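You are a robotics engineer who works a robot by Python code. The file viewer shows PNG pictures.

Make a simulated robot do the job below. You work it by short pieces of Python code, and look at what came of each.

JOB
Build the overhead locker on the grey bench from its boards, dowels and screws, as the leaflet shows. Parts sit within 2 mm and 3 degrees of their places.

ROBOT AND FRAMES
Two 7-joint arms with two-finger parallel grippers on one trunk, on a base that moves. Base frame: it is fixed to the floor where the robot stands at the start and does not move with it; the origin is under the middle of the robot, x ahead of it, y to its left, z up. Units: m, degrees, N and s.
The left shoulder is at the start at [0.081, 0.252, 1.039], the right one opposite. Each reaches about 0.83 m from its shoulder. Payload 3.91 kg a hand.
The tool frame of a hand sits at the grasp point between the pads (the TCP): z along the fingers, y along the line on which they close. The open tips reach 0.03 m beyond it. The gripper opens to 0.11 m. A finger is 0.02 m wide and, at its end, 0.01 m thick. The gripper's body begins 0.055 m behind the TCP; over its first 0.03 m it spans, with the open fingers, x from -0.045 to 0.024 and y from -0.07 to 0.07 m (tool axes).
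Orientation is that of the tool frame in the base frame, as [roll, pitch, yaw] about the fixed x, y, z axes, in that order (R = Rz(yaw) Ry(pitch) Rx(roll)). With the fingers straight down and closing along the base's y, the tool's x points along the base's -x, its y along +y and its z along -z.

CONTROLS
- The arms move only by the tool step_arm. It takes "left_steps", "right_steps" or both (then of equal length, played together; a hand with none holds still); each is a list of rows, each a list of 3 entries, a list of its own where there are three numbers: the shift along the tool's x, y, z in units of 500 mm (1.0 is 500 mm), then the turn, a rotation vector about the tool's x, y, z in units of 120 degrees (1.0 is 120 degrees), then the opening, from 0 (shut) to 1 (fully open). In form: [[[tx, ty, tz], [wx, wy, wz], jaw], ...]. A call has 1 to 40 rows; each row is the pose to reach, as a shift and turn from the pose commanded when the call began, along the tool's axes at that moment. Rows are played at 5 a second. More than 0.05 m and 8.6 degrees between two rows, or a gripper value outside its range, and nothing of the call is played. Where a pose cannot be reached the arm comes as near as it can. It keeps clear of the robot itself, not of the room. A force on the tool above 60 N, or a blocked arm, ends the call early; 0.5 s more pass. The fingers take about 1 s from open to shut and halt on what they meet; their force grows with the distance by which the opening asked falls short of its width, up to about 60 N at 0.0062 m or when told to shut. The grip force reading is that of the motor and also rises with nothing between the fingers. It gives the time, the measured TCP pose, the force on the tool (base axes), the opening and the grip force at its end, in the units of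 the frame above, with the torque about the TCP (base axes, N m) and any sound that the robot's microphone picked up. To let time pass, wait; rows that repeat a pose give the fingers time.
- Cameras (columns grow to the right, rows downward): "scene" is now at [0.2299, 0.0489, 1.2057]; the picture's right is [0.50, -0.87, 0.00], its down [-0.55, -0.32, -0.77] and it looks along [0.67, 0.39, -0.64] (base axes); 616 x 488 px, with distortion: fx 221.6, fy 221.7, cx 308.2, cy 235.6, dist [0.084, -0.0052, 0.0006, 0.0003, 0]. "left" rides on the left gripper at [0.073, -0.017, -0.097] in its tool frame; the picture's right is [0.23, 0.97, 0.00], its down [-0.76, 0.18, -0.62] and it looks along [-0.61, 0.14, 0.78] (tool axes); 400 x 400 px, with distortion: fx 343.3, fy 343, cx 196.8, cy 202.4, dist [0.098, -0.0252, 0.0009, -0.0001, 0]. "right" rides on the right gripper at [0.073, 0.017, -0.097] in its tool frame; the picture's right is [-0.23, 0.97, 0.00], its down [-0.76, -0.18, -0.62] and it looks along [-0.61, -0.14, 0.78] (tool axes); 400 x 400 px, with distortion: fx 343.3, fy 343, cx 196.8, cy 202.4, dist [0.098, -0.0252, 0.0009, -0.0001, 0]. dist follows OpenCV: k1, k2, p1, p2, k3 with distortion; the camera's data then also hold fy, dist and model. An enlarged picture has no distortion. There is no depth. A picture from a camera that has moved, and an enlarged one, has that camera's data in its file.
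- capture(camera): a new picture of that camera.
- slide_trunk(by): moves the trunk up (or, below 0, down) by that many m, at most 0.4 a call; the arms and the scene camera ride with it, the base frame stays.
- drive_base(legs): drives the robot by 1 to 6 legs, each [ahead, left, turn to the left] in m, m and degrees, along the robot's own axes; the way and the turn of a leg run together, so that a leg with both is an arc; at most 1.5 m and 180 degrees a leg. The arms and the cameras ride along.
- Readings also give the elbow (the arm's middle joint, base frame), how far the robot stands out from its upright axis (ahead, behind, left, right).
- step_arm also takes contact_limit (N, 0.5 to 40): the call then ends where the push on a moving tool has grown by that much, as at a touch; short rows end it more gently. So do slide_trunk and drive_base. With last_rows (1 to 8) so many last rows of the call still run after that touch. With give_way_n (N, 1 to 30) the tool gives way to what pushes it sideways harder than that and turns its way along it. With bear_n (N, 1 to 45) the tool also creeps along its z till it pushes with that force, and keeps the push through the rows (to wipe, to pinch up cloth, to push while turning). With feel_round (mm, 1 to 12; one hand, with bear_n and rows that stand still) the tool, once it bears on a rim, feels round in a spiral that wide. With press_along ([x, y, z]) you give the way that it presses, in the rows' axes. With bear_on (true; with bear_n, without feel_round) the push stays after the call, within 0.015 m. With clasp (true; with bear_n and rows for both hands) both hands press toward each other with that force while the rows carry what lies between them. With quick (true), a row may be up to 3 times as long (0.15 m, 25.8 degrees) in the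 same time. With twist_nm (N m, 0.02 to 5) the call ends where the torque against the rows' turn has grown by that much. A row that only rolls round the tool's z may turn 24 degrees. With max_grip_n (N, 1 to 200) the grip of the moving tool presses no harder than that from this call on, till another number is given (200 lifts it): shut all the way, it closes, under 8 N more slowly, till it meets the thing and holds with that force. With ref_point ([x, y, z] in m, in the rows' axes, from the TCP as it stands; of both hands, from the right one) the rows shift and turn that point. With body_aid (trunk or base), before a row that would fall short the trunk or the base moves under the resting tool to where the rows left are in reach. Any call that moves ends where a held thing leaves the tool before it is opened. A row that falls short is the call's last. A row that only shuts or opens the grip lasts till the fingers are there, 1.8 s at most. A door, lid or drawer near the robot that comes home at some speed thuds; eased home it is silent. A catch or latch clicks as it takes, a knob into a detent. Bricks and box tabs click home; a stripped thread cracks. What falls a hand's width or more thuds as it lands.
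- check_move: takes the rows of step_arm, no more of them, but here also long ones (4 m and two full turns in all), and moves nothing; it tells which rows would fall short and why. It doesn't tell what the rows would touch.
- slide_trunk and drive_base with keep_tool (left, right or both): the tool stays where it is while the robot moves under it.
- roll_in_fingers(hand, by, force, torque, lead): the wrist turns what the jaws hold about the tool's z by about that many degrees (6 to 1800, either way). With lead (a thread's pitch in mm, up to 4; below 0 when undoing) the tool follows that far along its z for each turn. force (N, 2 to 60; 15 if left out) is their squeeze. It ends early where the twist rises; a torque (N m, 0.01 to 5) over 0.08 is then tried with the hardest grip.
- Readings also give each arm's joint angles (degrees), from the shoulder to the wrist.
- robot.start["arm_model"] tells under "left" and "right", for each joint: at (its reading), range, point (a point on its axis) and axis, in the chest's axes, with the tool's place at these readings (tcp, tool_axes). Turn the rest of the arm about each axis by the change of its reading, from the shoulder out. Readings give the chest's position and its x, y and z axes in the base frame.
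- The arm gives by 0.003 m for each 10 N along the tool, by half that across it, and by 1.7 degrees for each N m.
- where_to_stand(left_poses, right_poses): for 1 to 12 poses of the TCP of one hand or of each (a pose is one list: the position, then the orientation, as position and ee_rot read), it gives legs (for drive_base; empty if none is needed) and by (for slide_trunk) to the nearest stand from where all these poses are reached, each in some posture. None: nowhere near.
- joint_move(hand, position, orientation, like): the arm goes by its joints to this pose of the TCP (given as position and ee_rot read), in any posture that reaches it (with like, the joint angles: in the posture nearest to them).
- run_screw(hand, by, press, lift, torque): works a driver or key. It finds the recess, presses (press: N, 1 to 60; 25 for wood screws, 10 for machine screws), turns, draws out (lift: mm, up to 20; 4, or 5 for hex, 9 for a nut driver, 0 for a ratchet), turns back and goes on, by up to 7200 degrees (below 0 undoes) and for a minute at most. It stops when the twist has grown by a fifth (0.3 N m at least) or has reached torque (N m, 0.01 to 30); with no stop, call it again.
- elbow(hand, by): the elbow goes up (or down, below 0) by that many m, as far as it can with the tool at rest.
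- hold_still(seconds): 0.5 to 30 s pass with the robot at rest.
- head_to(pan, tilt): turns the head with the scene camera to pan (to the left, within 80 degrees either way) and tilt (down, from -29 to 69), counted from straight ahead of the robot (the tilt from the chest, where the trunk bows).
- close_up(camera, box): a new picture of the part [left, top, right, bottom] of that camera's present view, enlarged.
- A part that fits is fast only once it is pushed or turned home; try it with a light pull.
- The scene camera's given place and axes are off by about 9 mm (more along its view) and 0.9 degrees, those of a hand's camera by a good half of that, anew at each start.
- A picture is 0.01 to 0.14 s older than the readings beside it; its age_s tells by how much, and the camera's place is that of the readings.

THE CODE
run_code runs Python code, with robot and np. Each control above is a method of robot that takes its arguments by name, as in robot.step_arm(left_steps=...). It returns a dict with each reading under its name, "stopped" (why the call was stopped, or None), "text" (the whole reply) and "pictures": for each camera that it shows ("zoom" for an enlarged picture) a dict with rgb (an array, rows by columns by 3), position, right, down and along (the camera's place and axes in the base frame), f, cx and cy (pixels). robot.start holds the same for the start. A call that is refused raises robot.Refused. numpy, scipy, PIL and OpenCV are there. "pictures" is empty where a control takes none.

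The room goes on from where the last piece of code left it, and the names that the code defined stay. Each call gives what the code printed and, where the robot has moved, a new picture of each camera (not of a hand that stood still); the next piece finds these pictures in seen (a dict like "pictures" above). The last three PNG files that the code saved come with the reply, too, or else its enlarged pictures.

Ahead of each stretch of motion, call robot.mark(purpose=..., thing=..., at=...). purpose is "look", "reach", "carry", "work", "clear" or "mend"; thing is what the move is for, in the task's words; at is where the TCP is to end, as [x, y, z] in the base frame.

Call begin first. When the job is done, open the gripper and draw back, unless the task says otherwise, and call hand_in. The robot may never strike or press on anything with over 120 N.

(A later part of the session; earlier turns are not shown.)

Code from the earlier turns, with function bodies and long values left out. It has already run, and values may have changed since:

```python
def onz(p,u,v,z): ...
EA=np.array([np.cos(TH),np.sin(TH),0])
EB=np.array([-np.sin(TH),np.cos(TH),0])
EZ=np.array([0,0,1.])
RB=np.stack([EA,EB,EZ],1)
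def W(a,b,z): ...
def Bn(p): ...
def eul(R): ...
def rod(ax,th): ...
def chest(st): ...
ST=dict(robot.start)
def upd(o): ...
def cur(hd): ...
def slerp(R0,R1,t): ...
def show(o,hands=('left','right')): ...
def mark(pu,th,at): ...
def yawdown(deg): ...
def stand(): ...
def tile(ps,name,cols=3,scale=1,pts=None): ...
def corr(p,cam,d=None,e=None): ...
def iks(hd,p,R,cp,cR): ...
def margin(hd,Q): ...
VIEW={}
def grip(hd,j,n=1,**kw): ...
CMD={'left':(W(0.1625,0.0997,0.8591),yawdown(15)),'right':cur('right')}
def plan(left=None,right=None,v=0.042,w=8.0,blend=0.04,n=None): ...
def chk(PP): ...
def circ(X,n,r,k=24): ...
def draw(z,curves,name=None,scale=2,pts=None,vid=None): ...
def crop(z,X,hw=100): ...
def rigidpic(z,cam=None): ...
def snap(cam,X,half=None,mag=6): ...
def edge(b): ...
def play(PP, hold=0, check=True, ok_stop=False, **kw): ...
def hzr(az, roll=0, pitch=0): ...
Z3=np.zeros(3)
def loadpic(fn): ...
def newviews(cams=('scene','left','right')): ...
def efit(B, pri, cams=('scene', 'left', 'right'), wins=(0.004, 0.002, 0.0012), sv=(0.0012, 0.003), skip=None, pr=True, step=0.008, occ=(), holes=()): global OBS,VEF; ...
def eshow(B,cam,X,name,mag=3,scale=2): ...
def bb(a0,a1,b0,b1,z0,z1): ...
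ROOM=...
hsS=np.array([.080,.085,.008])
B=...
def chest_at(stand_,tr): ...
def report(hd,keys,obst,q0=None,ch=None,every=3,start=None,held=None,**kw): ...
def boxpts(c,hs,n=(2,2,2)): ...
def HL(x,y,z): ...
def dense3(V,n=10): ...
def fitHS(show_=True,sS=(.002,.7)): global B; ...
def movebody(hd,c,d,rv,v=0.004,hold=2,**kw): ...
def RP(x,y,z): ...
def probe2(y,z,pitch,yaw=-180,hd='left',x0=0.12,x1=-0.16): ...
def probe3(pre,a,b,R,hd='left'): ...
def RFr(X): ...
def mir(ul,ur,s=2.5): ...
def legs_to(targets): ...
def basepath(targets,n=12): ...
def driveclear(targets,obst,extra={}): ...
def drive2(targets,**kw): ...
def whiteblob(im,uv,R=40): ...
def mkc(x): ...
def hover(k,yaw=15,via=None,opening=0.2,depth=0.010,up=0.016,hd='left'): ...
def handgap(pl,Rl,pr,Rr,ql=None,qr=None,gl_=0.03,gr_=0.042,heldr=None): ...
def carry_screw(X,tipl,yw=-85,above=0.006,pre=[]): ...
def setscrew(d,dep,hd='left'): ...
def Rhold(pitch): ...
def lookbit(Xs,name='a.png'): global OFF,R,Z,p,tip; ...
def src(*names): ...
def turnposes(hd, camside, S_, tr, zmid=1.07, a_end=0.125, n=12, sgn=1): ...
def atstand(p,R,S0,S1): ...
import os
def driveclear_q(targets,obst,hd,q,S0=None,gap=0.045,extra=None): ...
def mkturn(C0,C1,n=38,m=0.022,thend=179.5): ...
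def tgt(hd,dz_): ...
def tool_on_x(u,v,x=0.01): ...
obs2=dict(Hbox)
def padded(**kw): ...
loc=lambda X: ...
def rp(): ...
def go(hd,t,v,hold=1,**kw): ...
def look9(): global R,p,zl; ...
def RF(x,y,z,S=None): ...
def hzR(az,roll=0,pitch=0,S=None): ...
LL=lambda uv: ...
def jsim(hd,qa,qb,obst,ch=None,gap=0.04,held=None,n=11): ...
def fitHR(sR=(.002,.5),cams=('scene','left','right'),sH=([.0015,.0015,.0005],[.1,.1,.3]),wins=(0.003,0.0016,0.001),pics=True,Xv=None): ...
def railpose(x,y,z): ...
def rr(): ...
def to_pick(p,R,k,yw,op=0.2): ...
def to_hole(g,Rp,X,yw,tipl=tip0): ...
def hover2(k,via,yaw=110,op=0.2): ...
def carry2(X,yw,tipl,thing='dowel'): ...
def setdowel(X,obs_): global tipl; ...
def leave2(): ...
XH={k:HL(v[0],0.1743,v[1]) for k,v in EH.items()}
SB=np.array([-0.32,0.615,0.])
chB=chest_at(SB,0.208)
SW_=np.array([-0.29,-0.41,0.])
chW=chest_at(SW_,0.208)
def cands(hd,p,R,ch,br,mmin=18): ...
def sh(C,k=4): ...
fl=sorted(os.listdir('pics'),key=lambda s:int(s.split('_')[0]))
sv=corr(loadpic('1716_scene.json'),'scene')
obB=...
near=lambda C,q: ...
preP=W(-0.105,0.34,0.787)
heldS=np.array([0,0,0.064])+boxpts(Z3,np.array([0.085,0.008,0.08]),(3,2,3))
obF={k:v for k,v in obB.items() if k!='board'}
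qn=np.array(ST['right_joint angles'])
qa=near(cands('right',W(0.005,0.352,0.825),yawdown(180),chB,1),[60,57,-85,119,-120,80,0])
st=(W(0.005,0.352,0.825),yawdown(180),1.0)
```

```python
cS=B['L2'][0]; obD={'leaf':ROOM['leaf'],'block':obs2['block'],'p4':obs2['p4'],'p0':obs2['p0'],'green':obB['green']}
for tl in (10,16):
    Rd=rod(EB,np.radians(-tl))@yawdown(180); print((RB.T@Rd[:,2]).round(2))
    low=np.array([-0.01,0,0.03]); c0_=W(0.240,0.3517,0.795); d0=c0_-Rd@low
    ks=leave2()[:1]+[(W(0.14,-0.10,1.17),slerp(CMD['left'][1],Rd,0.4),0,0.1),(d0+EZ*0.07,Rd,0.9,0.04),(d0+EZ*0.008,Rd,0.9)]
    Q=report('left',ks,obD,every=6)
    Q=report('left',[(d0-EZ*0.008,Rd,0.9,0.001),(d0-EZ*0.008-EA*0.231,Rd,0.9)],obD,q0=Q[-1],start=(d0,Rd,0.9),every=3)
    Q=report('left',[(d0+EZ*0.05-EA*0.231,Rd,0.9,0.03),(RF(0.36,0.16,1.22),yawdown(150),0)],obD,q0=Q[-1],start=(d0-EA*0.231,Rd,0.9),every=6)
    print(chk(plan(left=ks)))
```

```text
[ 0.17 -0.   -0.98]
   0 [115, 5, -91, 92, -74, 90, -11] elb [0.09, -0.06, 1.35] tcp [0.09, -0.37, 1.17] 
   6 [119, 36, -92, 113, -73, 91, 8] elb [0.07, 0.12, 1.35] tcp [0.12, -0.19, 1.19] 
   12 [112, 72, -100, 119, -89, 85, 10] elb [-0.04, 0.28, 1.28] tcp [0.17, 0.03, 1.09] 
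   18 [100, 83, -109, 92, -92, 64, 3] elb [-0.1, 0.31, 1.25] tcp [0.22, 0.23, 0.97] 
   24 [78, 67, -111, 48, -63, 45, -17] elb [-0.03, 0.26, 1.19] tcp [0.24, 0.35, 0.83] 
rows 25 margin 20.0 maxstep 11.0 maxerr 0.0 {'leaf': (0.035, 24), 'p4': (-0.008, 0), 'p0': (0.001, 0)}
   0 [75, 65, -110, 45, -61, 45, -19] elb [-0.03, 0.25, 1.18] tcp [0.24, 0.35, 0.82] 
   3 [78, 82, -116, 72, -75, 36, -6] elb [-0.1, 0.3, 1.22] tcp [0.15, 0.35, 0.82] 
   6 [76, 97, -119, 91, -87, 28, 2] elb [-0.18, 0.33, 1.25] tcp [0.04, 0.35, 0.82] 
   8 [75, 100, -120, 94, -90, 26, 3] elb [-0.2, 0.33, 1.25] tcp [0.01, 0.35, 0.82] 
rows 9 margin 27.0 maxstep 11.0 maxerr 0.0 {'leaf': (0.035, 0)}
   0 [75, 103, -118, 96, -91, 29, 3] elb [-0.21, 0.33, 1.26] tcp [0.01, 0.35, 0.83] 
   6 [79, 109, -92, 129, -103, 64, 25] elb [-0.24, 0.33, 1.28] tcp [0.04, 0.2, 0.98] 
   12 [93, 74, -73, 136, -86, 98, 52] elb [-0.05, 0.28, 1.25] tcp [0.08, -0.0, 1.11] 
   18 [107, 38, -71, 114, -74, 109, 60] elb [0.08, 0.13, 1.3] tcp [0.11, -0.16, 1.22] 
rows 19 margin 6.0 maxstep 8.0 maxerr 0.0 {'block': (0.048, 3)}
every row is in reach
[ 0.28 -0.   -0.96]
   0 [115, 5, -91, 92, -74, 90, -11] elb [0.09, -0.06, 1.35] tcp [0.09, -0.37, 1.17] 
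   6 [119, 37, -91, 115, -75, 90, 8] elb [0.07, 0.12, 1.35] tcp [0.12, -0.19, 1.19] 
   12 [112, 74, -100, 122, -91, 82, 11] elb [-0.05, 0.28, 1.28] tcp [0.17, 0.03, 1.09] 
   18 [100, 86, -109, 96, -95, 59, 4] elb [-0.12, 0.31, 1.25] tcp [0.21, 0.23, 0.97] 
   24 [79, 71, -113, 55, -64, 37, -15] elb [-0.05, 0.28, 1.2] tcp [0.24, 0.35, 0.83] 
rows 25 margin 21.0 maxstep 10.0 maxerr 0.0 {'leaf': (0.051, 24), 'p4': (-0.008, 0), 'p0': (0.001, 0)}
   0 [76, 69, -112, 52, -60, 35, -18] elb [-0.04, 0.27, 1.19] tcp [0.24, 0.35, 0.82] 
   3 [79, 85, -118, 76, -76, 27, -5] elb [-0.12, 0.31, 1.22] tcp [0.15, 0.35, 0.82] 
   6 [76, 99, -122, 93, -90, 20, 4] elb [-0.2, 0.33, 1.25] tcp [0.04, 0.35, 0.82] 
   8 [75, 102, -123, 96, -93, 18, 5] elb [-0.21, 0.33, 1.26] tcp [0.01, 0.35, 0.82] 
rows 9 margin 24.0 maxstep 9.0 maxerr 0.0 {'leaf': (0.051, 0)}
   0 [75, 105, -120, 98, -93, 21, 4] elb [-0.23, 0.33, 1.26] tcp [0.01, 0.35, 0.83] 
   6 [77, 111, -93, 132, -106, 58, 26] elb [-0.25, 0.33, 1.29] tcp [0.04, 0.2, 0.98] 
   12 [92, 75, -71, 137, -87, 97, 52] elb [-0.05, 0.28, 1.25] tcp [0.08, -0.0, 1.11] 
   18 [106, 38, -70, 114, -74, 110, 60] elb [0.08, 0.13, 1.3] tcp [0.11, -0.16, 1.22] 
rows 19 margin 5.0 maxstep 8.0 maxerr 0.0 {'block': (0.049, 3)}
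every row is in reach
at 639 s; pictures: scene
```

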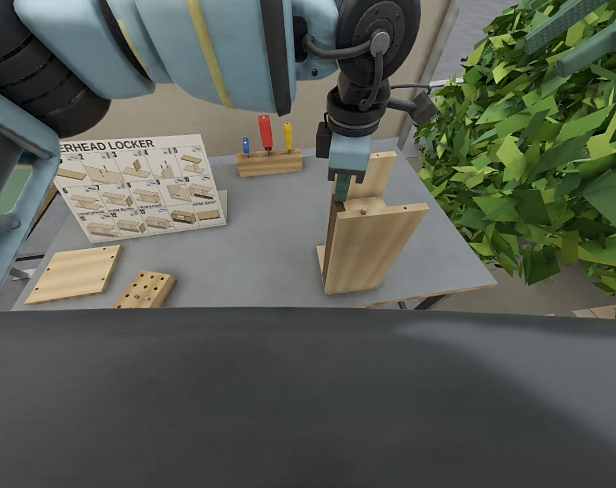

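```python
Rd=rod(EB,np.radians(-10))@yawdown(180); d0=c0_-Rd@low
ks=leave2()[:1]+[(W(0.14,-0.10,1.17),slerp(CMD['left'][1],Rd,0.4),0,0.1),(d0+EZ*0.07,Rd,0.9,0.04),(d0+EZ*0.007,Rd,0.9)]
PP=plan(left=ks); assert all(r[2]==0 for r in PP['left'][:6])
mark('reach','right side board',d0)
o=play(PP,hold=1,loaded_ok=True)
newviews(); Bx=efit({'L2':B['L2']},{'L2':([.003,.003,.0005],[.1,.1,1])},cams=('scene','left'),wins=(0.004,0.002,0.001)); B.update(Bx)
X=XH['rail']; zs=crop(snap('scene',X,mag=6),X,100); tile([draw(zs,[circ(X,EZ,0.004),circ(X+EZ*0.0095,EZ,0.003)],None,4),eshow(Bx,'left',None,None,1,2)],'a.png',2)
```

```text
t 645.0 stopped: None
left B [0.2461 0.3506 0.8341] rpyB [-179.9   -9.8    0. ] F [-0.6 -0.4  1.1] T [-0.01  0.02  0.  ] gap 0.0995 gf 0.1 q [76.8, 66.4, -110.0, 47.2, -63.2, 45.8, -17.1] elb [-0.03   0.258  1.184]
left joints allow a turn about the tool's z of: [150.0, -200.0]|stops so far: 1, the hardest at 118 N
 err mm [ 1.5 -1.1  0.8] deg [0.1  0.2  0.02]
L2 moved [-0.6  2.  -0. ] [ 0.02 -0.03 -0.35] -> [0.246  0.3537 0.7873] [ 0.04 -0.03 -0.38] sd [1.95 1.23 0.49]
n {'scene': 109, 'left': 3} med res mm 0.095 grow -0.32 {'scene': ([0.1, -0.2, 0.1], [-0.08, 0.06, -0.03]), 'left': ([-0.0, -0.2, 0.1], [-0.01, -0.0, -0.0])}
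at 645 s; pictures: scene, left, a.png
```

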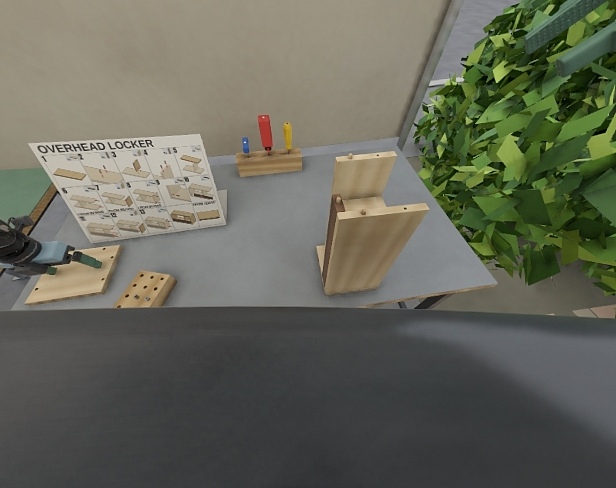

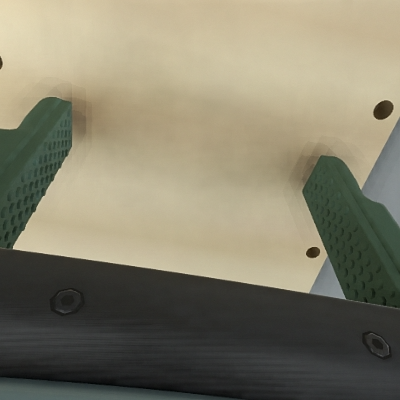

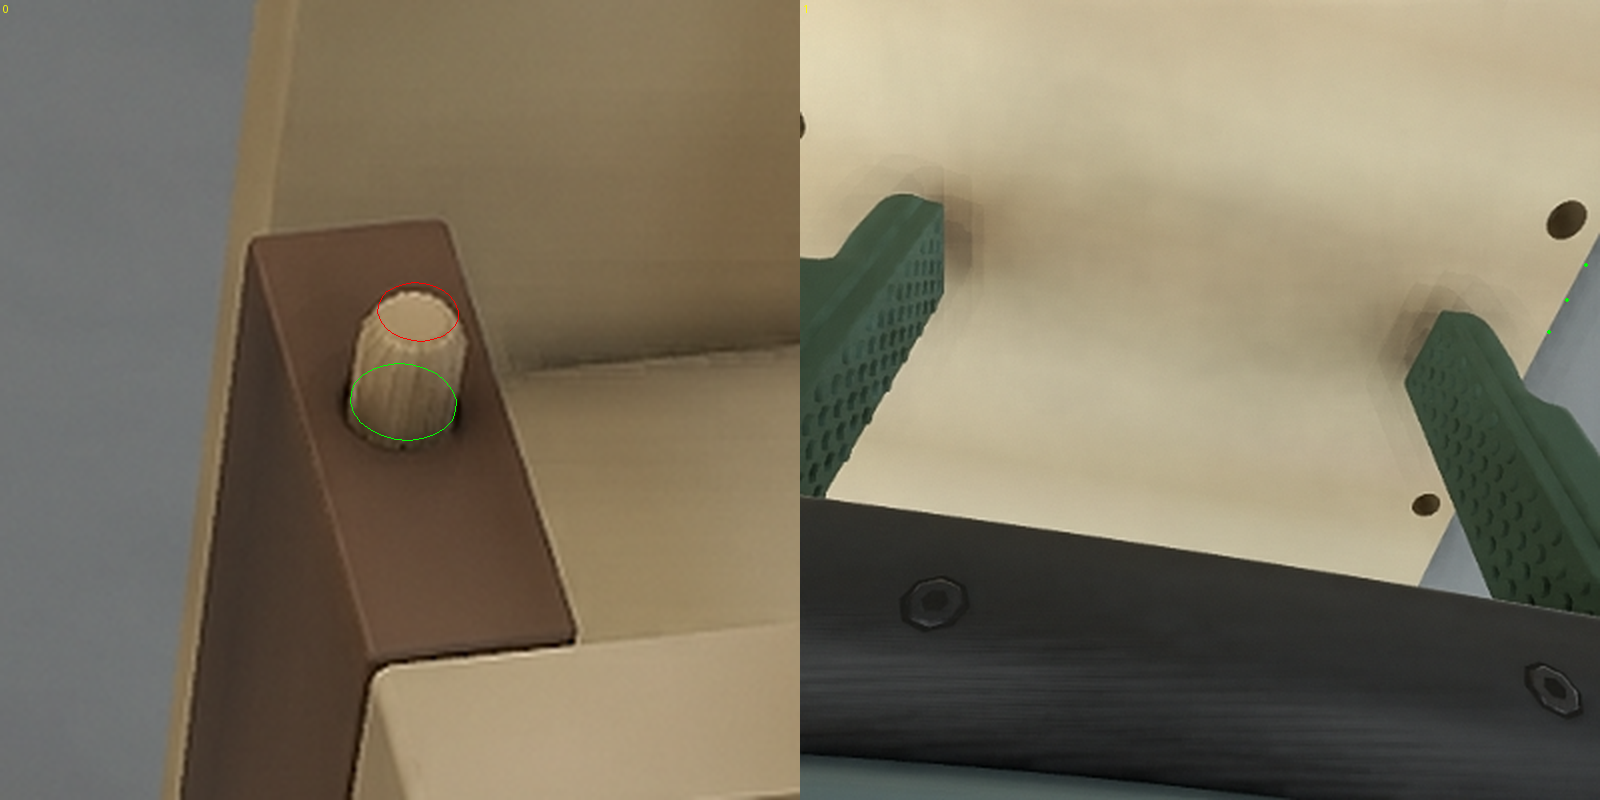

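```python
mark('work','slide the right side to the bench edge',CMD['left'][0]-EA*0.231-EZ*0.008)
go('left',CMD['left'][0]-EZ*0.0145+EB*0.002,0.005); F=np.array(ST['left_contact_force']); print((F@RB).round(1),Bn(cur('left')[0]).round(4))
assert 5<F[2]<25
pA=cur('left')[0].copy(); t0_=CMD['left'][0]-EZ*max(0,(13-F[2]))*0.00045
o=play(plan(left=[(t0_-EA*0.01,None,None,0.002),(t0_-EA*0.233,None)],v=0.02),hold=1)
print('hand moved',((cur('left')[0]-pA)@RB*1e3).round(1))
```

```text
[-1.6 -5.4 18.8] [0.2451 0.3509 0.8271]
t 650.1 stopped: None
left B [0.0172 0.3522 0.8275] rpyB [180.  -11.   -0.1] F [ 6.7 -0.  18.4] T [-0.09 -0.14  0.02] gap 0.0993 gf 0.1 q [75.1, 101.7, -119.2, 94.8, -89.0, 26.3, 1.6] elb [-0.206  0.327  1.258]
left joints allow a turn about the tool's z of: [170.0, -170.0]|stops so far: 1, the hardest at 118 N
 err mm [ 5.6 -1.5  8.7] deg [-0.  -1.  -0.1]
hand moved [-227.9    1.3    0.4]
at 650 s; pictures: scene, left
```

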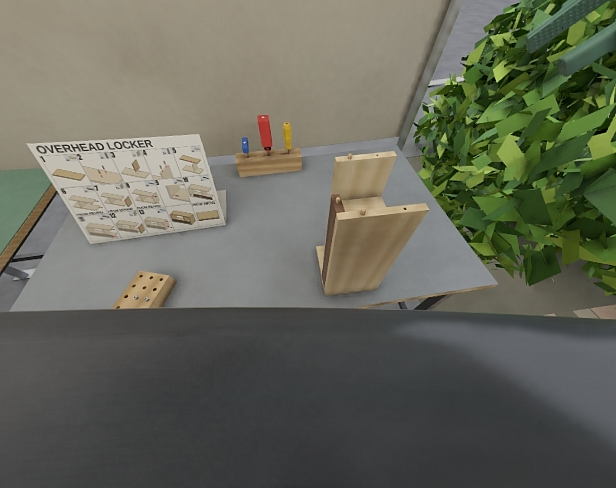

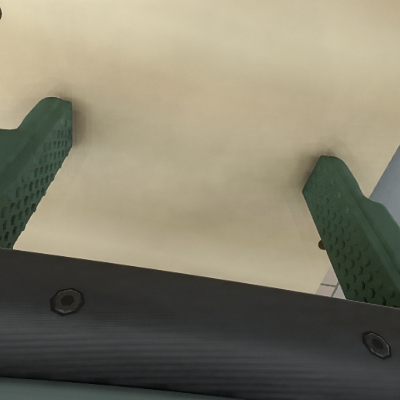

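```python
B['L2']=(B['L2'][0]+(cur('left')[0]-pA)*[1,1,0],B['L2'][1],B['L2'][2])
pa=cur('left')[0]; Sx=stand()
ks=[(pa+EZ*0.05,CMD['left'][1],0.9,0.01),(pa+EZ*0.12-EB*0.05,None,0.9,0.05),(RF(0.36,0.22,1.19),yawdown(140),0)]
Q=report('left',ks,obD,every=0); PP=plan(left=ks); assert all(abs(r[2]-0.9)<0.005 for r in PP['left'][:4])
mark('clear','right side board',ks[-1][0])
o=play(PP,loaded_ok=True)
obV=dict(obs2); obV.update({k:obB[k] for k in('green','cups')}); obV['board']=obB['board']
driveclear([SB],obV); print(legs_to([SB]))
```

```text
rows 18 margin 5.0 maxstep 8.0 maxerr 0.0 {}
t 654.1 stopped: None
left B [ 0.117  -0.1032  1.1908] rpyB [-179.6    0.   -39.9] F [-0.6 -0.4 -0.7] T [ 0.02  0.01 -0.02] gap 0.0002 gf 45.8 q [107.7, 50.2, -76.9, 119.8, -75.0, 104.5, 42.3] elb [0.049 0.187 1.295]
left joints allow a turn about the tool's z of: [210.0, -130.0]|stops so far: 1, the hardest at 118 N
 err mm [-1.4 -2.6  0.8] deg [ 0.31 -0.26  0.1 ]
{}
[[-0.12179666495644714, 0.8628365594913496, 10.100000000000001]]
at 654 s; pictures: scene, left
```

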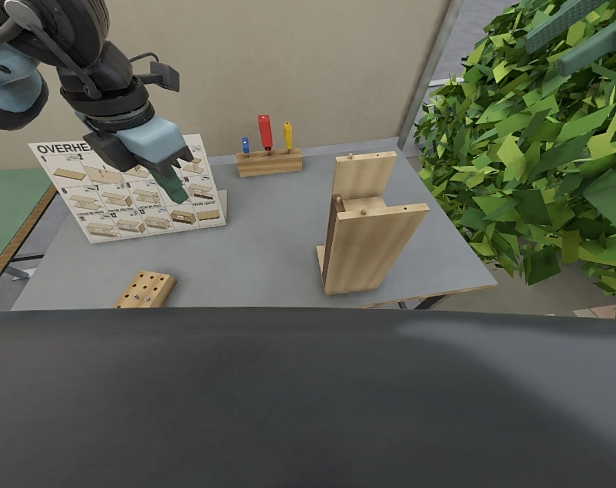

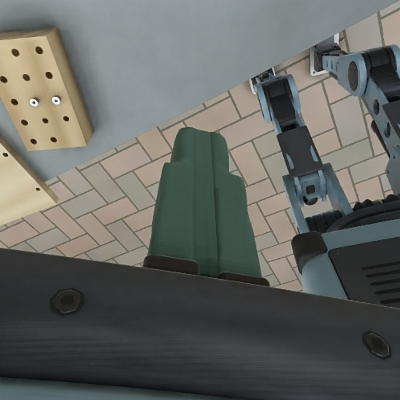

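```python
mark('reach','right side board, its rear edge',W(-0.045,0.34,0.787))
o=drive2([SB]); Sx=stand()
newviews(); Bx=efit({'L2':B['L2']},{'L2':([.004,.004,.0005],[.1,.1,2])},wins=(0.006,0.003,0.001)); B.update(Bx)
tile([eshow(Bx,'scene',B['L2'][0],None,3,1.6),eshow(Bx,'right',None,None,1,2)],'a.png',2)
```

```text
legs [[-0.122, 0.863, 10.1]] None
stand [-0.3122  0.6253 -0.7   ] trunk [-0.507, 0.007] chestB [-0.3225  0.6258  1.2571] pitch 8.8 out [0.464, 0.28, 0.559, 0.585] head [0.0, 54.9]
L2 moved [-4.3  2.3  0.1] [-0.03  0.01 -2.28] -> [0.0138 0.3574 0.7874] [ 0.01 -0.02 -2.66] sd [1.7  1.57 0.5 ]
n {'scene': 45, 'left': 0, 'right': 21} med res mm 0.084 grow -0.05 {'scene': ([0.1, 0.1, -0.4], [0.14, -0.02, -0.01]), 'left': ([0.0, -0.0, -0.0], [-0.0, 0.0, 0.0]), 'right': ([0.2, -0.3, -0.1], [-0.07, -0.07, 0.05])}
at 662 s; pictures: scene, right, left, a.png
```

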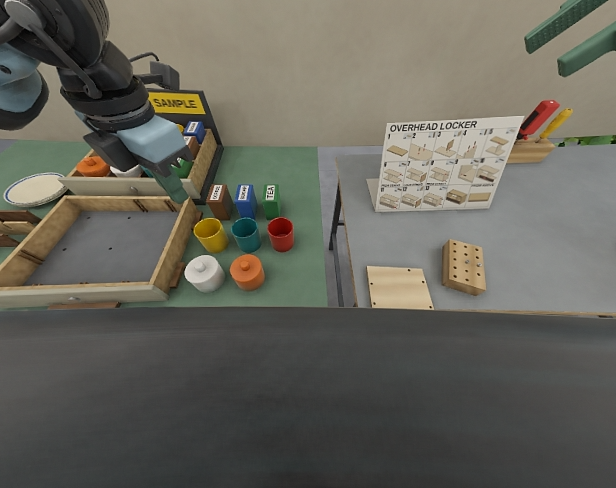

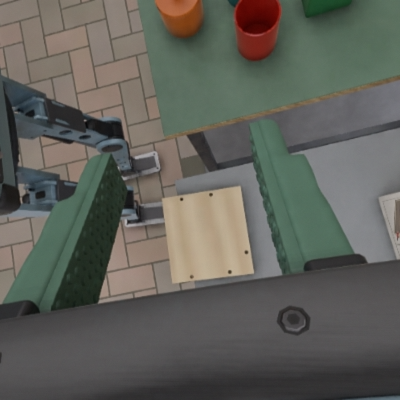

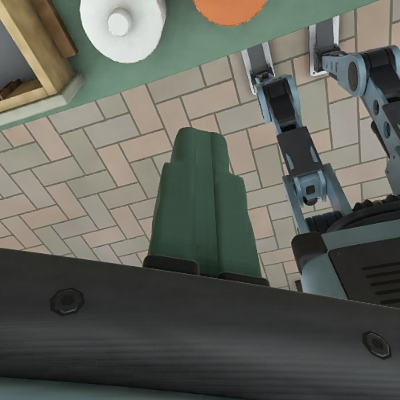

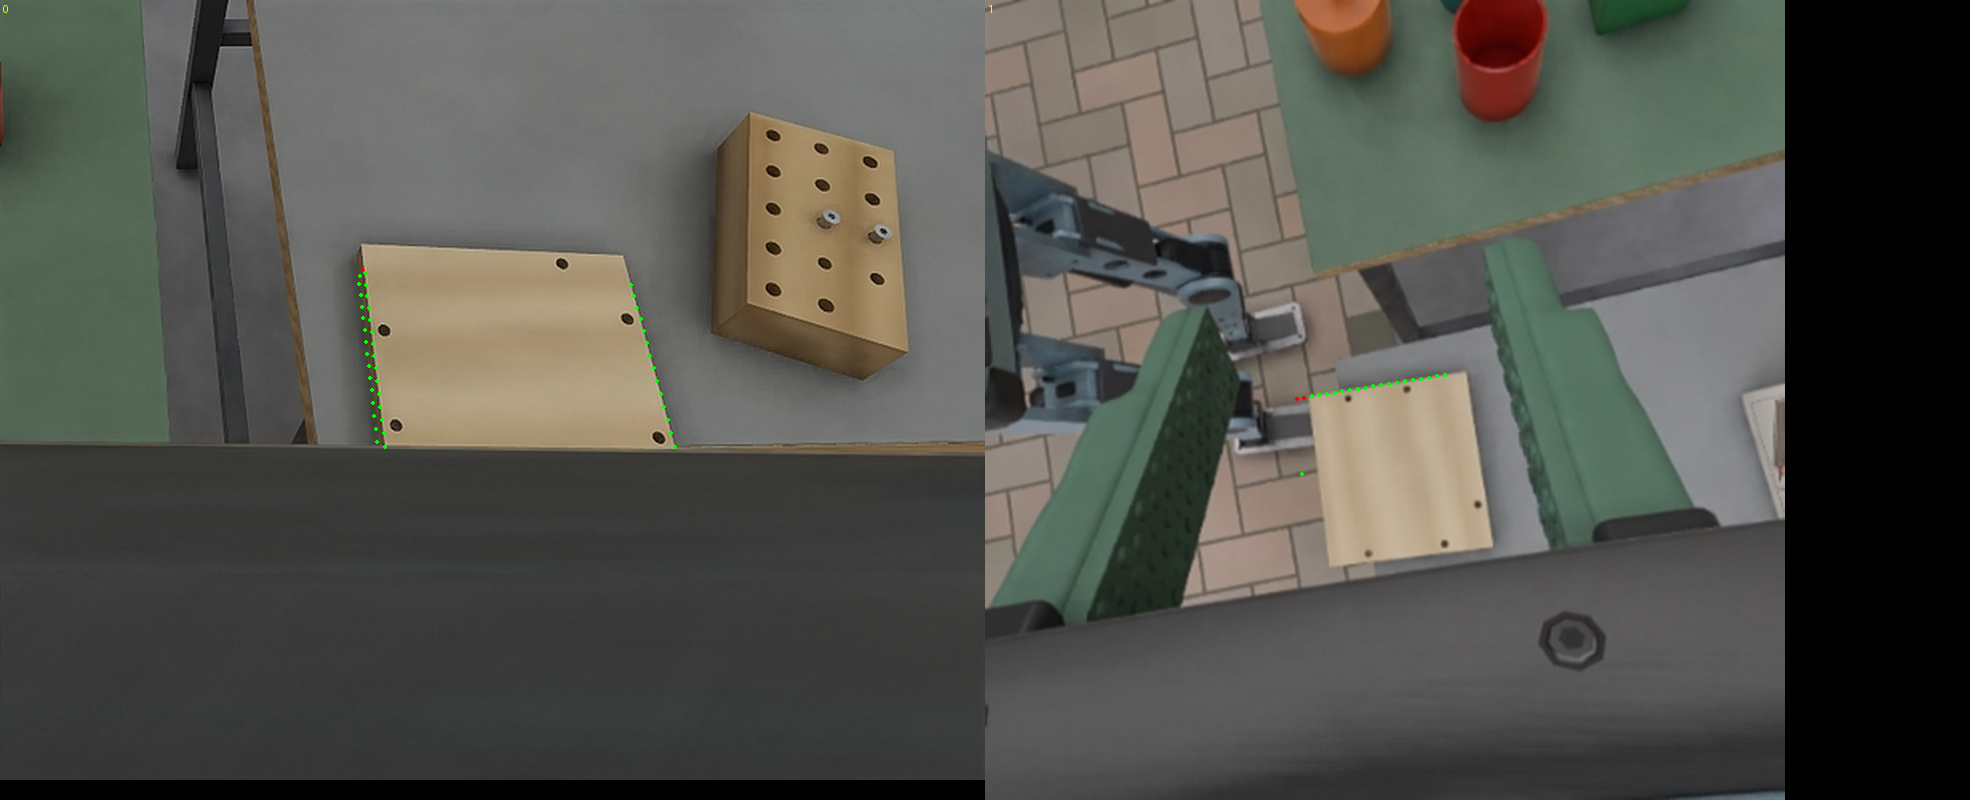

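```python
B['L2']=(B['L2'][0]+EA*0.019,)+tuple(B['L2'][1:])
Bx=efit({'L2':B['L2']},{'L2':([.005,.004,.0005],[.1,.1,2])},cams=('scene','right'),wins=(0.006,0.003,0.001)); B.update(Bx)
cL,RL_,_=B['L2']; vr=corr(VIEW['right'],'right',None,VEF['right'])
zr=rigidpic(snap('right',cL,mag=3),'right'); draw(zr,[np.array([W(edge(b),b,0.779) for b in(0.22,0.47)])],'a.png',2)
print('rear edge mid',Bn(cL-RL_[:,0]*0.08).round(4),'bench edge',edge(0.35))
```

```text
L2 moved [-2.7 -0.4  0.1] [-0.02  0.01 -0.05] -> [0.0302 0.357  0.7874] [-0.01 -0.01 -2.71] sd [1.72 1.55 0.49]
n {'scene': 72, 'right': 33} med res mm 0.063 grow -0.08 {'scene': ([-0.1, 0.2, -0.2], [0.15, 0.01, -0.01]), 'right': ([0.2, -0.2, -0.1], [-0.05, -0.07, 0.03])}
rear edge mid [-0.0497  0.3607  0.7874] bench edge -0.01389
at 662 s; pictures: a.png
```

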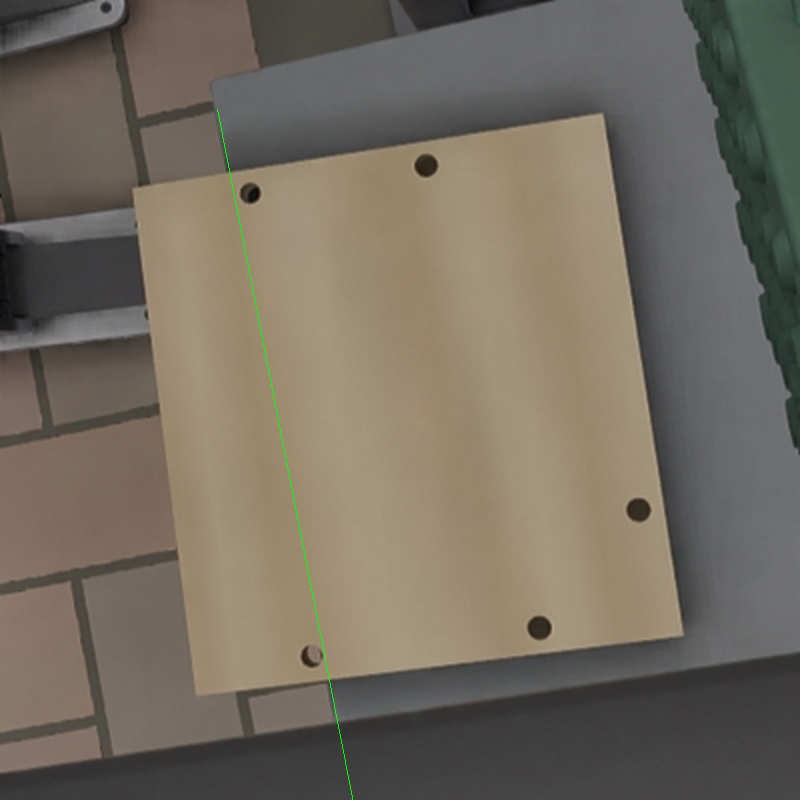

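```python
azL=np.degrees(np.arctan2(RL_[:,0]@EB,RL_[:,0]@EA)); Rg=hzr(azL,-90,0); gS=cL-RL_[:,0]*0.0785; gS[2]=0.787; print(Bn(gS),Bn(gS+Rg[:,2]*0.03))
Sx=stand()
obB.update({'board':(cL,RL_,hsS),'hip':bb(Sx[0]-0.25,Sx[0]+0.0,Sx[1]-0.155,Sx[1]+0.155,0.6,0.86),'belly':bb(Sx[0]-0.25,Sx[0]+0.08,Sx[1]-0.15,Sx[1]+0.15,0.86,0.97),'chest':bb(Sx[0]-0.25,Sx[0]+0.165,Sx[1]-0.16,Sx[1]+0.16,0.97,1.2),'knee':bb(Sx[0],Sx[0]+0.2,Sx[1]-0.15,Sx[1]+0.15,0.3,0.6)})
qn=np.array(ST['right_joint angles'])
for off,dz_ in((0.075,0.005),(0.085,0.02)):
    pre=gS-Rg[:,2]*off+EZ*dz_; C=cands('right',pre,Rg,chest(ST),1); print(sh(C,6))
    for qq in ([-14,43,-54,97,0,0,0],[5,50,-85,97,0,0,0]):
        qb=near(C,qq); print(qb.round()); jsim('right',qn,qb,obB,gap=0.055,n=21 if 0 else 11)
        Q=report('right',[(gS,Rg,0.35)],obB,q0=qb,start=(pre,Rg,0.5),every=0)
```

```text
[-0.0482  0.3607  0.787 ] [-0.0183  0.3593  0.787 ]
[[-39, 0, 0, 99, 3, 39, 88], [-38, 11, -10, 99, 26, 42, 70], [-35, 22, -21, 99, 45, 49, 56], [-29, 31, -34, 99, 59, 58, 47], [-20, 39, -50, 99, 71, 69, 42], [-8, 45, -69, 99, 81, 80, 39], [8, 47, -90, 99, 91, 92, 38]]
[-17.  42. -56.  99.  75.  73.  41.]
[[0.09, 0.35, 1.35, 45], [0.08, 0.38, 1.3, 33], [0.06, 0.4, 1.25, 16], [0.04, 0.41, 1.22, -4], [0.04, 0.42, 1.19, -25], [0.04, 0.41, 1.15, -45], [0.04, 0.4, 1.1, -61], [0.03, 0.39, 1.04, -61], [0.01, 0.38, 0.96, -45], [-0.04, 0.37, 0.87, -23], [-0.12, 0.36, 0.79, 0]] {'bench': 0.039, 'block': 0.068, 'board': 0.017, 'hip': 0.037, 'belly': 0.028, 'chest': 0.036}
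rows 2 margin 46.0 maxstep 4.0 maxerr 0.0 {'bench': (0.01, 1), 'board': (0.005, 1), 'hip': (0.045, 0), 'belly': (0.046, 0), 'chest': (0.036, 0)}
[  3.  47. -83.  99.  87.  88.  38.]
[[0.09, 0.35, 1.35, 45], [0.07, 0.38, 1.29, 35], [0.05, 0.4, 1.25, 17], [0.03, 0.41, 1.22, -3], [0.02, 0.41, 1.19, -25], [0.02, 0.41, 1.16, -47], [0.03, 0.4, 1.11, -65], [0.03, 0.39, 1.05, -66], [0.01, 0.38, 0.97, -48], [-0.04, 0.37, 0.88, -24], [-0.12, 0.36, 0.79, 0]] {'bench': 0.039, 'block': 0.075, 'board': 0.015, 'hip': 0.037, 'belly': 0.028, 'chest': 0.036}
rows 2 margin 31.0 maxstep 4.0 maxerr 0.0 {'bench': (0.01, 1), 'board': (0.005, 1), 'hip': (0.045, 0), 'belly': (0.046, 0), 'chest': (0.036, 0)}
[[-42, 0, 0, 103, 3, 38, 87], [-41, 11, -10, 103, 26, 42, 69], [-38, 22, -21, 103, 45, 49, 55], [-32, 32, -33, 103, 59, 58, 46], [-23, 41, -49, 103, 71, 69, 40], [-10, 47, -68, 103, 80, 81, 37], [7, 49, -90, 103, 89, 93, 36]]
[-19.  43. -55. 103.  74.  73.  39.]
[[0.09, 0.35, 1.35, 45], [0.08, 0.38, 1.29, 33], [0.06, 0.4, 1.25, 16], [0.04, 0.41, 1.22, -4], [0.03, 0.42, 1.19, -25], [0.03, 0.41, 1.15, -45], [0.03, 0.4, 1.11, -61], [0.02, 0.39, 1.04, -61], [-0.0, 0.38, 0.97, -45], [-0.05, 0.37, 0.89, -23], [-0.13, 0.36, 0.81, 0]] {'bench': 0.046, 'block': 0.074, 'board': 0.022, 'hip': 0.037, 'belly': 0.014, 'chest': 0.036}
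rows 4 margin 43.0 maxstep 4.0 maxerr 0.0 {'bench': (0.01, 3), 'board': (0.004, 2), 'hip': (0.037, 0), 'belly': (0.017, 0), 'chest': (0.036, 0)}
[  1.  49. -82. 103.  86.  89.  36.]
[[0.09, 0.35, 1.35, 45], [0.07, 0.38, 1.29, 35], [0.04, 0.4, 1.25, 18], [0.02, 0.41, 1.22, -3], [0.01, 0.41, 1.19, -25], [0.01, 0.41, 1.16, -47], [0.01, 0.4, 1.12, -66], [0.01, 0.39, 1.05, -67], [-0.01, 0.38, 0.98, -48], [-0.05, 0.37, 0.89, -25], [-0.13, 0.36, 0.81, 0]] {'bench': 0.047, 'block': 0.083, 'board': 0.024, 'hip': 0.037, 'belly': 0.014, 'chest': 0.036}
rows 4 margin 27.0 maxstep 3.0 maxerr 0.0 {'bench': (0.01, 3), 'board': (0.004, 2), 'hip': (0.037, 0), 'belly': (0.017, 0), 'chest': (0.036, 0)}
at 662 s; pictures: none, as the robot has not moved
```

```python
pre=gS-Rg[:,2]*0.078+EZ*0.04; qb=near(cands('right',pre,Rg,chest(ST),1),[-8,45,-68,100,0,0,0]); print(qb.round()); jsim('right',qn,qb,obB,gap=0.055)
o=upd(robot.joint_move(hand='right',position=[float(x) for x in pre],orientation=[float(x) for x in eul(Rg)],like=[float(x) for x in qb])); show(o,('right',)); assert not o['stopped']; CMD['right']=(pre,Rg)
o=play(plan(right=[(gS-Rg[:,2]*0.066+EZ*0.003,Rg,0.42,0.015),(gS-Rg[:,2]*0.04,Rg,0.4)],v=0.025),hold=1)
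newviews(('right','scene')); Bx=efit({'L2':B['L2']},{'L2':([.002,.002,.0005],[.1,.1,.6])},cams=('scene','right'),wins=(0.003,0.002,0.001)); B.update(Bx); eshow(Bx,'right',None,'a.png',1,2)
```

```text
[-10.  49. -67. 108.  82.  80.  34.]
[[0.09, 0.35, 1.35, 45], [0.07, 0.38, 1.29, 34], [0.05, 0.4, 1.25, 17], [0.02, 0.41, 1.22, -3], [0.01, 0.41, 1.19, -25], [0.01, 0.41, 1.17, -46], [0.01, 0.4, 1.12, -64], [0.01, 0.39, 1.07, -65], [-0.01, 0.38, 0.99, -47], [-0.05, 0.37, 0.91, -24], [-0.13, 0.36, 0.83, 0]] {'bench': 0.062, 'block': 0.085, 'board': 0.038, 'hip': 0.037, 'belly': 0.001, 'chest': 0.036}
t 667.0 stopped: None
right B [-0.1263  0.3646  0.8266] rpyB [90.1 -0.2 87.4] F [ 0.6 -1.   0.5] T [ 0.02 -0.04 -0.02] gap 0.055 gf 0.0 q [-12.0, 48.1, -64.8, 107.4, 80.8, 78.5, 34.8] elb [-0.384  0.144  1.023]
stops so far: 1, the hardest at 118 N
t 668.3 stopped: None
right B [-0.0872  0.363   0.7866] rpyB [90.1 -0.2 87.4] F [-0.   0.1 -0.2] T [ 0.03  0.01 -0.04] gap 0.0449 gf 0.1 q [-6.8, 43.2, -63.2, 97.3, 81.9, 74.2, 39.8] elb [-0.366  0.163  1.   ]
right joints allow a turn about the tool's z of: [130.0, -210.0]|stops so far: 1, the hardest at 118 N
 err mm [ 1.   0.4 -0.4] deg [0.2  0.09 0.11]
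L2 moved [ 0.1 -0.4  0.1] [-0.01  0.01  0.02] -> [0.0303 0.3566 0.7875] [-0.02 -0.   -2.69] sd [1.56 1.5  0.46]
n {'scene': 72, 'right': 15} med res mm 0.062 grow -0.08 {'scene': ([-0.0, 0.1, -0.3], [0.12, 0.01, 0.0]), 'right': ([-0.0, 0.0, -0.2], [-0.02, 0.01, 0.01])}
at 668 s; pictures: scene, right, a.png
```

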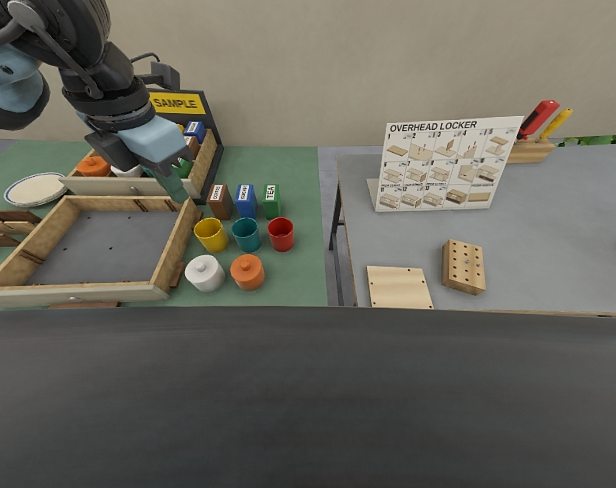

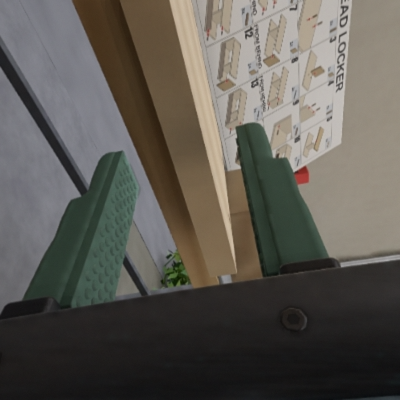

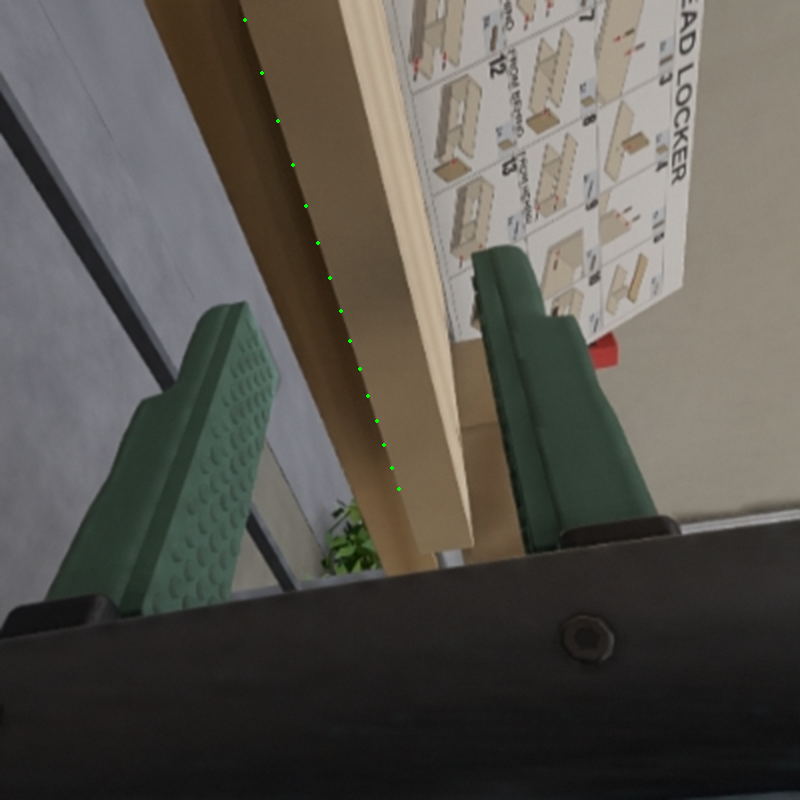

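```python
cL,RL_,_=B['L2']; gS=cL-RL_[:,0]*0.0793; gS[2]=0.7878
o=play(plan(right=[(gS,Rg,0.33)],v=0.015),hold=1)
assert np.linalg.norm(o['right_contact_force'])<6
o=grip('right',0,max_grip_n=200); assert 0.013<o['right_finger_gap']<0.018
p,R=cur('right'); Sin=(R.T@(cL-p),R.T@RL_); Sin[0][1]=0; print(Sin[0].round(4),Sin[1].round(3))
heldS=Sin[0]+boxpts(Z3,hsS,(3,3,2))@Sin[1].T
obF={k:v for k,v in obB.items() if k!='board'}; obF['lefthand']=(cur('left')[0]+EZ*0.1,RB,np.array([0.1,0.1,0.14]))
Q=report('right',[(p+EZ*0.05,R)],obF,every=0,held=heldS)
tgF=(RF(0.41,-0.10,1.215),hzR(90,90,0)); C=cands('right',*tgF,chest(ST),1); print(sh(C,5)); qb=near(C,[55,42,-45,112,-50,52,28]); print(qb.round()); jsim('right',Q[-1],qb,obF,gap=0.016,held=heldS)
driveclear_q([SW_],obs2,'right',qb,gap=0.016,extra=heldS); driveclear_q([SW_],obs2,'left',np.array(ST['left_joint angles']),gap=0.0)
```

```text
t 669.9 stopped: None
right B [-0.0479  0.3611  0.7884] rpyB [90.1 -0.2 87.5] F [ 0.4  0.5 -0.3] T [-0.01  0.05 -0.01] gap 0.0365 gf 0.0 q [-3.3, 42.2, -61.2, 96.3, 84.3, 70.0, 39.2] elb [-0.349  0.168  0.994]
right joints allow a turn about the tool's z of: [130.0, -210.0]|stops so far: 1, the hardest at 118 N
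 err mm [1.  0.8 0.6] deg [0.2  0.09 0.21]
t 670.5 stopped: None
right B [-0.0479  0.3612  0.7888] rpyB [90.  -0.2 87.5] F [-0.7 -0.5  1.8] T [-0.01  0.03 -0.01] gap 0.0159 gf 59.9 q [-3.3, 42.3, -61.1, 96.4, 84.3, 70.0, 39.2] elb [-0.349  0.168  0.994]
right joints allow a turn about the tool's z of: [130.0, -210.0]|stops so far: 1, the hardest at 118 N
[-0.0012  0.      0.0784] [[-0.003  1.     0.004]
 [ 0.    -0.004  1.   ]
 [ 1.     0.003 -0.   ]]
rows 2 margin 45.0 maxstep 6.0 maxerr 0.0 {'bench': (0.019, 0), 'belly': (0.048, 1), 'chest': (0.038, 0), 'held-bench': (0.026, 0), 'held-block': (0.047, 0)}
[[40, -1, 7, 112, -88, 97, 54], [40, 15, -5, 112, -78, 80, 52], [43, 31, -18, 112, -66, 64, 46], [52, 45, -36, 112, -49, 49, 35], [71, 56, -63, 112, -24, 39, 15], [101, 58, -99, 112, 8, 36, -13]]
[ 52.  45. -36. 112. -49.  49.  35.]
[[-0.05, 0.36, 0.84, 0], [-0.0, 0.38, 0.91, -17], [0.02, 0.41, 0.98, -32], [0.03, 0.43, 1.03, -44], [0.03, 0.45, 1.08, -51], [0.03, 0.48, 1.12, -49], [0.03, 0.49, 1.14, -40], [0.03, 0.51, 1.16, -29], [0.04, 0.52, 1.17, -18], [0.07, 0.52, 1.19, -8], [0.1, 0.52, 1.21, 0]] {'bench': 0.04, 'hip': 0.065, 'belly': 0.048, 'chest': 0.038, 'held-bench': 0.052, 'held-block': 0.048, 'held-chest': 0.106, 'held-lefthand': 0.044}
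{'p0': (-0.031, [-0.3, -0.15, -0.18]), 'p1': (0.082, [-0.3, -0.06, -0.23]), 'p2': (0.025, [-0.29, -0.32, -0.06]), 'hedge': (0.049, [-0.29, -0.41, 0.0]), 'p4': (-0.009, [-0.3, 0.02, -0.29])}
{}
at 671 s; pictures: scene, right
```

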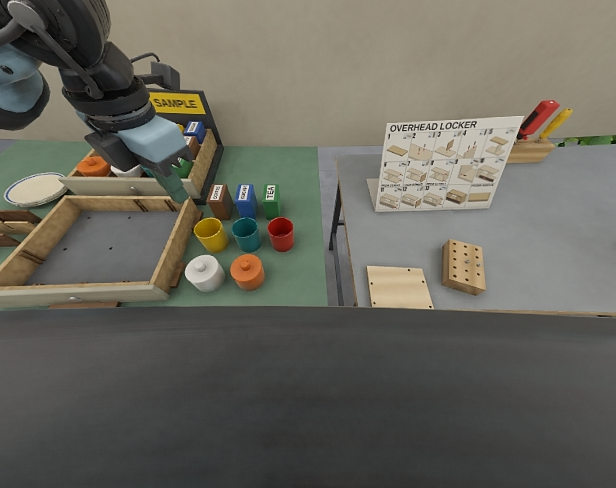

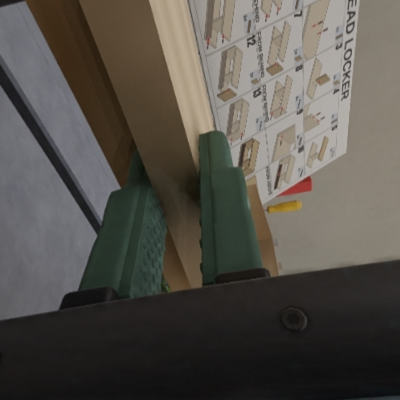

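```python
SW_=np.array([-0.28,-0.365,0.]); chW=chest_at(SW_,0.208)
obs2['dow']=(HL(0.0,0.179,0.077),B['H'][1],np.array([0.08,0.005,0.085]))
tgF=(RF(0.41,-0.14,1.275),hzR(90,90,0)); C=cands('right',*tgF,chest(ST),1); print(sh(C,7))
for qq in ([85,50,-65,105,-25,48,18],[105,50,-90,105,0,45,0]):
    qb=near(C,qq); print(qb.round()); jsim('right',Q[-1],qb,obF,gap=0.016,held=heldS)
    driveclear_q([SW_],obs2,'right',qb,gap=0.016,extra=heldS)
    st=atstand(*tgF,stand(),SW_); Q2=report('right',[(W(0.129,-0.517,1.175),hzr(88.5,90,0))],obs2,q0=qb,ch=chW,start=st+(0,),every=9)
```

```text
[[48, 7, 9, 111, -81, 96, 62], [47, 18, 0, 111, -73, 83, 59], [48, 30, -10, 111, -64, 71, 54], [52, 42, -21, 111, -53, 60, 47], [61, 52, -37, 111, -39, 51, 36], [77, 60, -59, 111, -21, 45, 21], [101, 64, -90, 111, 0, 42, 3], [126, 60, -121, 111, 21, 45, -16]]
[ 84.  62. -69. 111. -14.  43.  15.]
[[-0.05, 0.36, 0.84, 0], [0.0, 0.38, 0.9, -15], [0.04, 0.4, 0.97, -28], [0.06, 0.42, 1.03, -38], [0.07, 0.44, 1.08, -43], [0.07, 0.46, 1.12, -42], [0.07, 0.47, 1.16, -36], [0.07, 0.48, 1.19, -27], [0.08, 0.49, 1.21, -17], [0.08, 0.49, 1.24, -8], [0.1, 0.48, 1.27, 0]] {'bench': 0.04, 'block': 0.11, 'hip': 0.065, 'belly': 0.048, 'chest': 0.038, 'held-bench': 0.052, 'held-block': 0.048, 'held-lefthand': 0.08}
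{'p0': (0.053, [-0.29, -0.12, -0.18]), 'p2': (0.085, [-0.28, -0.28, -0.06]), 'hedge': (0.043, [-0.28, -0.37, 0.0]), 'p4': (0.058, [-0.29, -0.12, -0.18]), 'dow': (0.044, [-0.29, -0.12, -0.18])}
   0 [82, 63, -69, 112, -14, 43, 13] elb [-0.1, -0.9, 1.22] tcp [0.13, -0.51, 1.26] 
   3 [70, 64, -69, 111, -13, 44, 0] elb [-0.11, -0.9, 1.18] tcp [0.13, -0.52, 1.18] 
rows 4 margin 48.0 maxstep 6.0 maxerr 0.0 {'p2': (0.058, 3), 'hedge': (0.045, 0), 'dow': (-0.002, 3)}
[101.  64. -90. 111.  -0.  42.   3.]
[[-0.05, 0.36, 0.84, 0], [0.01, 0.39, 0.9, -14], [0.04, 0.41, 0.96, -26], [0.06, 0.43, 1.02, -35], [0.07, 0.45, 1.07, -40], [0.08, 0.47, 1.12, -39], [0.08, 0.48, 1.15, -34], [0.08, 0.49, 1.19, -26], [0.08, 0.49, 1.21, -17], [0.09, 0.49, 1.24, -8], [0.1, 0.48, 1.27, 0]] {'bench': 0.04, 'block': 0.115, 'hip': 0.065, 'belly': 0.048, 'chest': 0.038, 'held-bench': 0.052, 'held-block': 0.048, 'held-lefthand': 0.076}
{'p0': (0.07, [-0.29, -0.03, -0.23]), 'p2': (0.085, [-0.28, -0.28, -0.06]), 'hedge': (0.044, [-0.28, -0.37, 0.0]), 'p4': (0.058, [-0.29, -0.12, -0.18]), 'dow': (0.048, [-0.29, -0.12, -0.18])}
   0 [100, 64, -90, 112, 0, 42, 1] elb [-0.1, -0.9, 1.26] tcp [0.13, -0.51, 1.26] 
   3 [88, 65, -91, 111, 1, 43, -13] elb [-0.11, -0.91, 1.22] tcp [0.13, -0.52, 1.18] 
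rows 4 margin 48.0 maxstep 6.0 maxerr 0.0 {'p2': (0.058, 3), 'hedge': (0.044, 0), 'dow': (-0.002, 3)}
at 671 s; pictures: none, as the robot has not moved
```

```python
qb=near(C,[85,55,-68,105,-20,45,18])
mark('carry','right side',W(0.129,-0.517,1.17))
o=play(plan(right=[(CMD['right'][0]+EZ*0.05,None)],v=0.025))
o=upd(robot.joint_move(hand='right',position=[float(x) for x in tgF[0]],orientation=[float(x) for x in eul(tgF[1])],like=[float(x) for x in qb])); show(o,('right',)); assert not o['stopped']; CMD['right']=tgF
p,R=cur('right'); newviews(); Bx=efit({'S':(p+R@Sin[0],R@Sin[1],[(Z3,hsS)])},{'S':(.003,1.5)},wins=(0.005,0.002,0.001)); B.update(Bx)
Sin=(R.T@(B['S'][0]-p),R.T@B['S'][1]); print(Sin[0].round(4),Sin[1].round(3))
driveclear([SW_],obs2,{'side':p+heldS@R.T})
```

```text
t 671.8 stopped: None
right B [-0.0489  0.3603  0.8383] rpyB [90.3 -0.3 87.5] F [ 0.1 -0.3 -2.4] T [0.02 0.21 0.  ] gap 0.0159 gf 59.7 q [-5.3, 48.1, -59.6, 109.3, 88.7, 69.7, 31.6] elb [-0.352  0.141  1.016]
right joints allow a turn about the tool's z of: [140.0, -200.0]|stops so far: 1, the hardest at 118 N
 err mm [ 0.  -0.1  0.5] deg [0.31 0.29 0.21]
Traceback (most recent call last):
  File "code318", line 4, in <module>
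    o=upd(robot.joint_move(hand='right',position=[float(x) for x in tgF[0]],orientation=[float(x) for x in eul(tgF[1])],like=[float(x) for x in qb])); show(o,('right',)); assert not o['stopped']; CMD['right']=tgF
          ~~~~~~~~~~~~~~~~^^^^^^^^^^^^^^^^^^^^^^^^^^^^^^^^^^^^^^^^^^^^^^^^^^^^^^^^^^^^^^^^^^^^^^^^^^^^^^^^^^^^^^^^^^^^^^^^^^^^^^^^^^^^^^^^^^^^^^^^^^
Refused: it found no way there; nothing moved
at 672 s; pictures: scene, right
```

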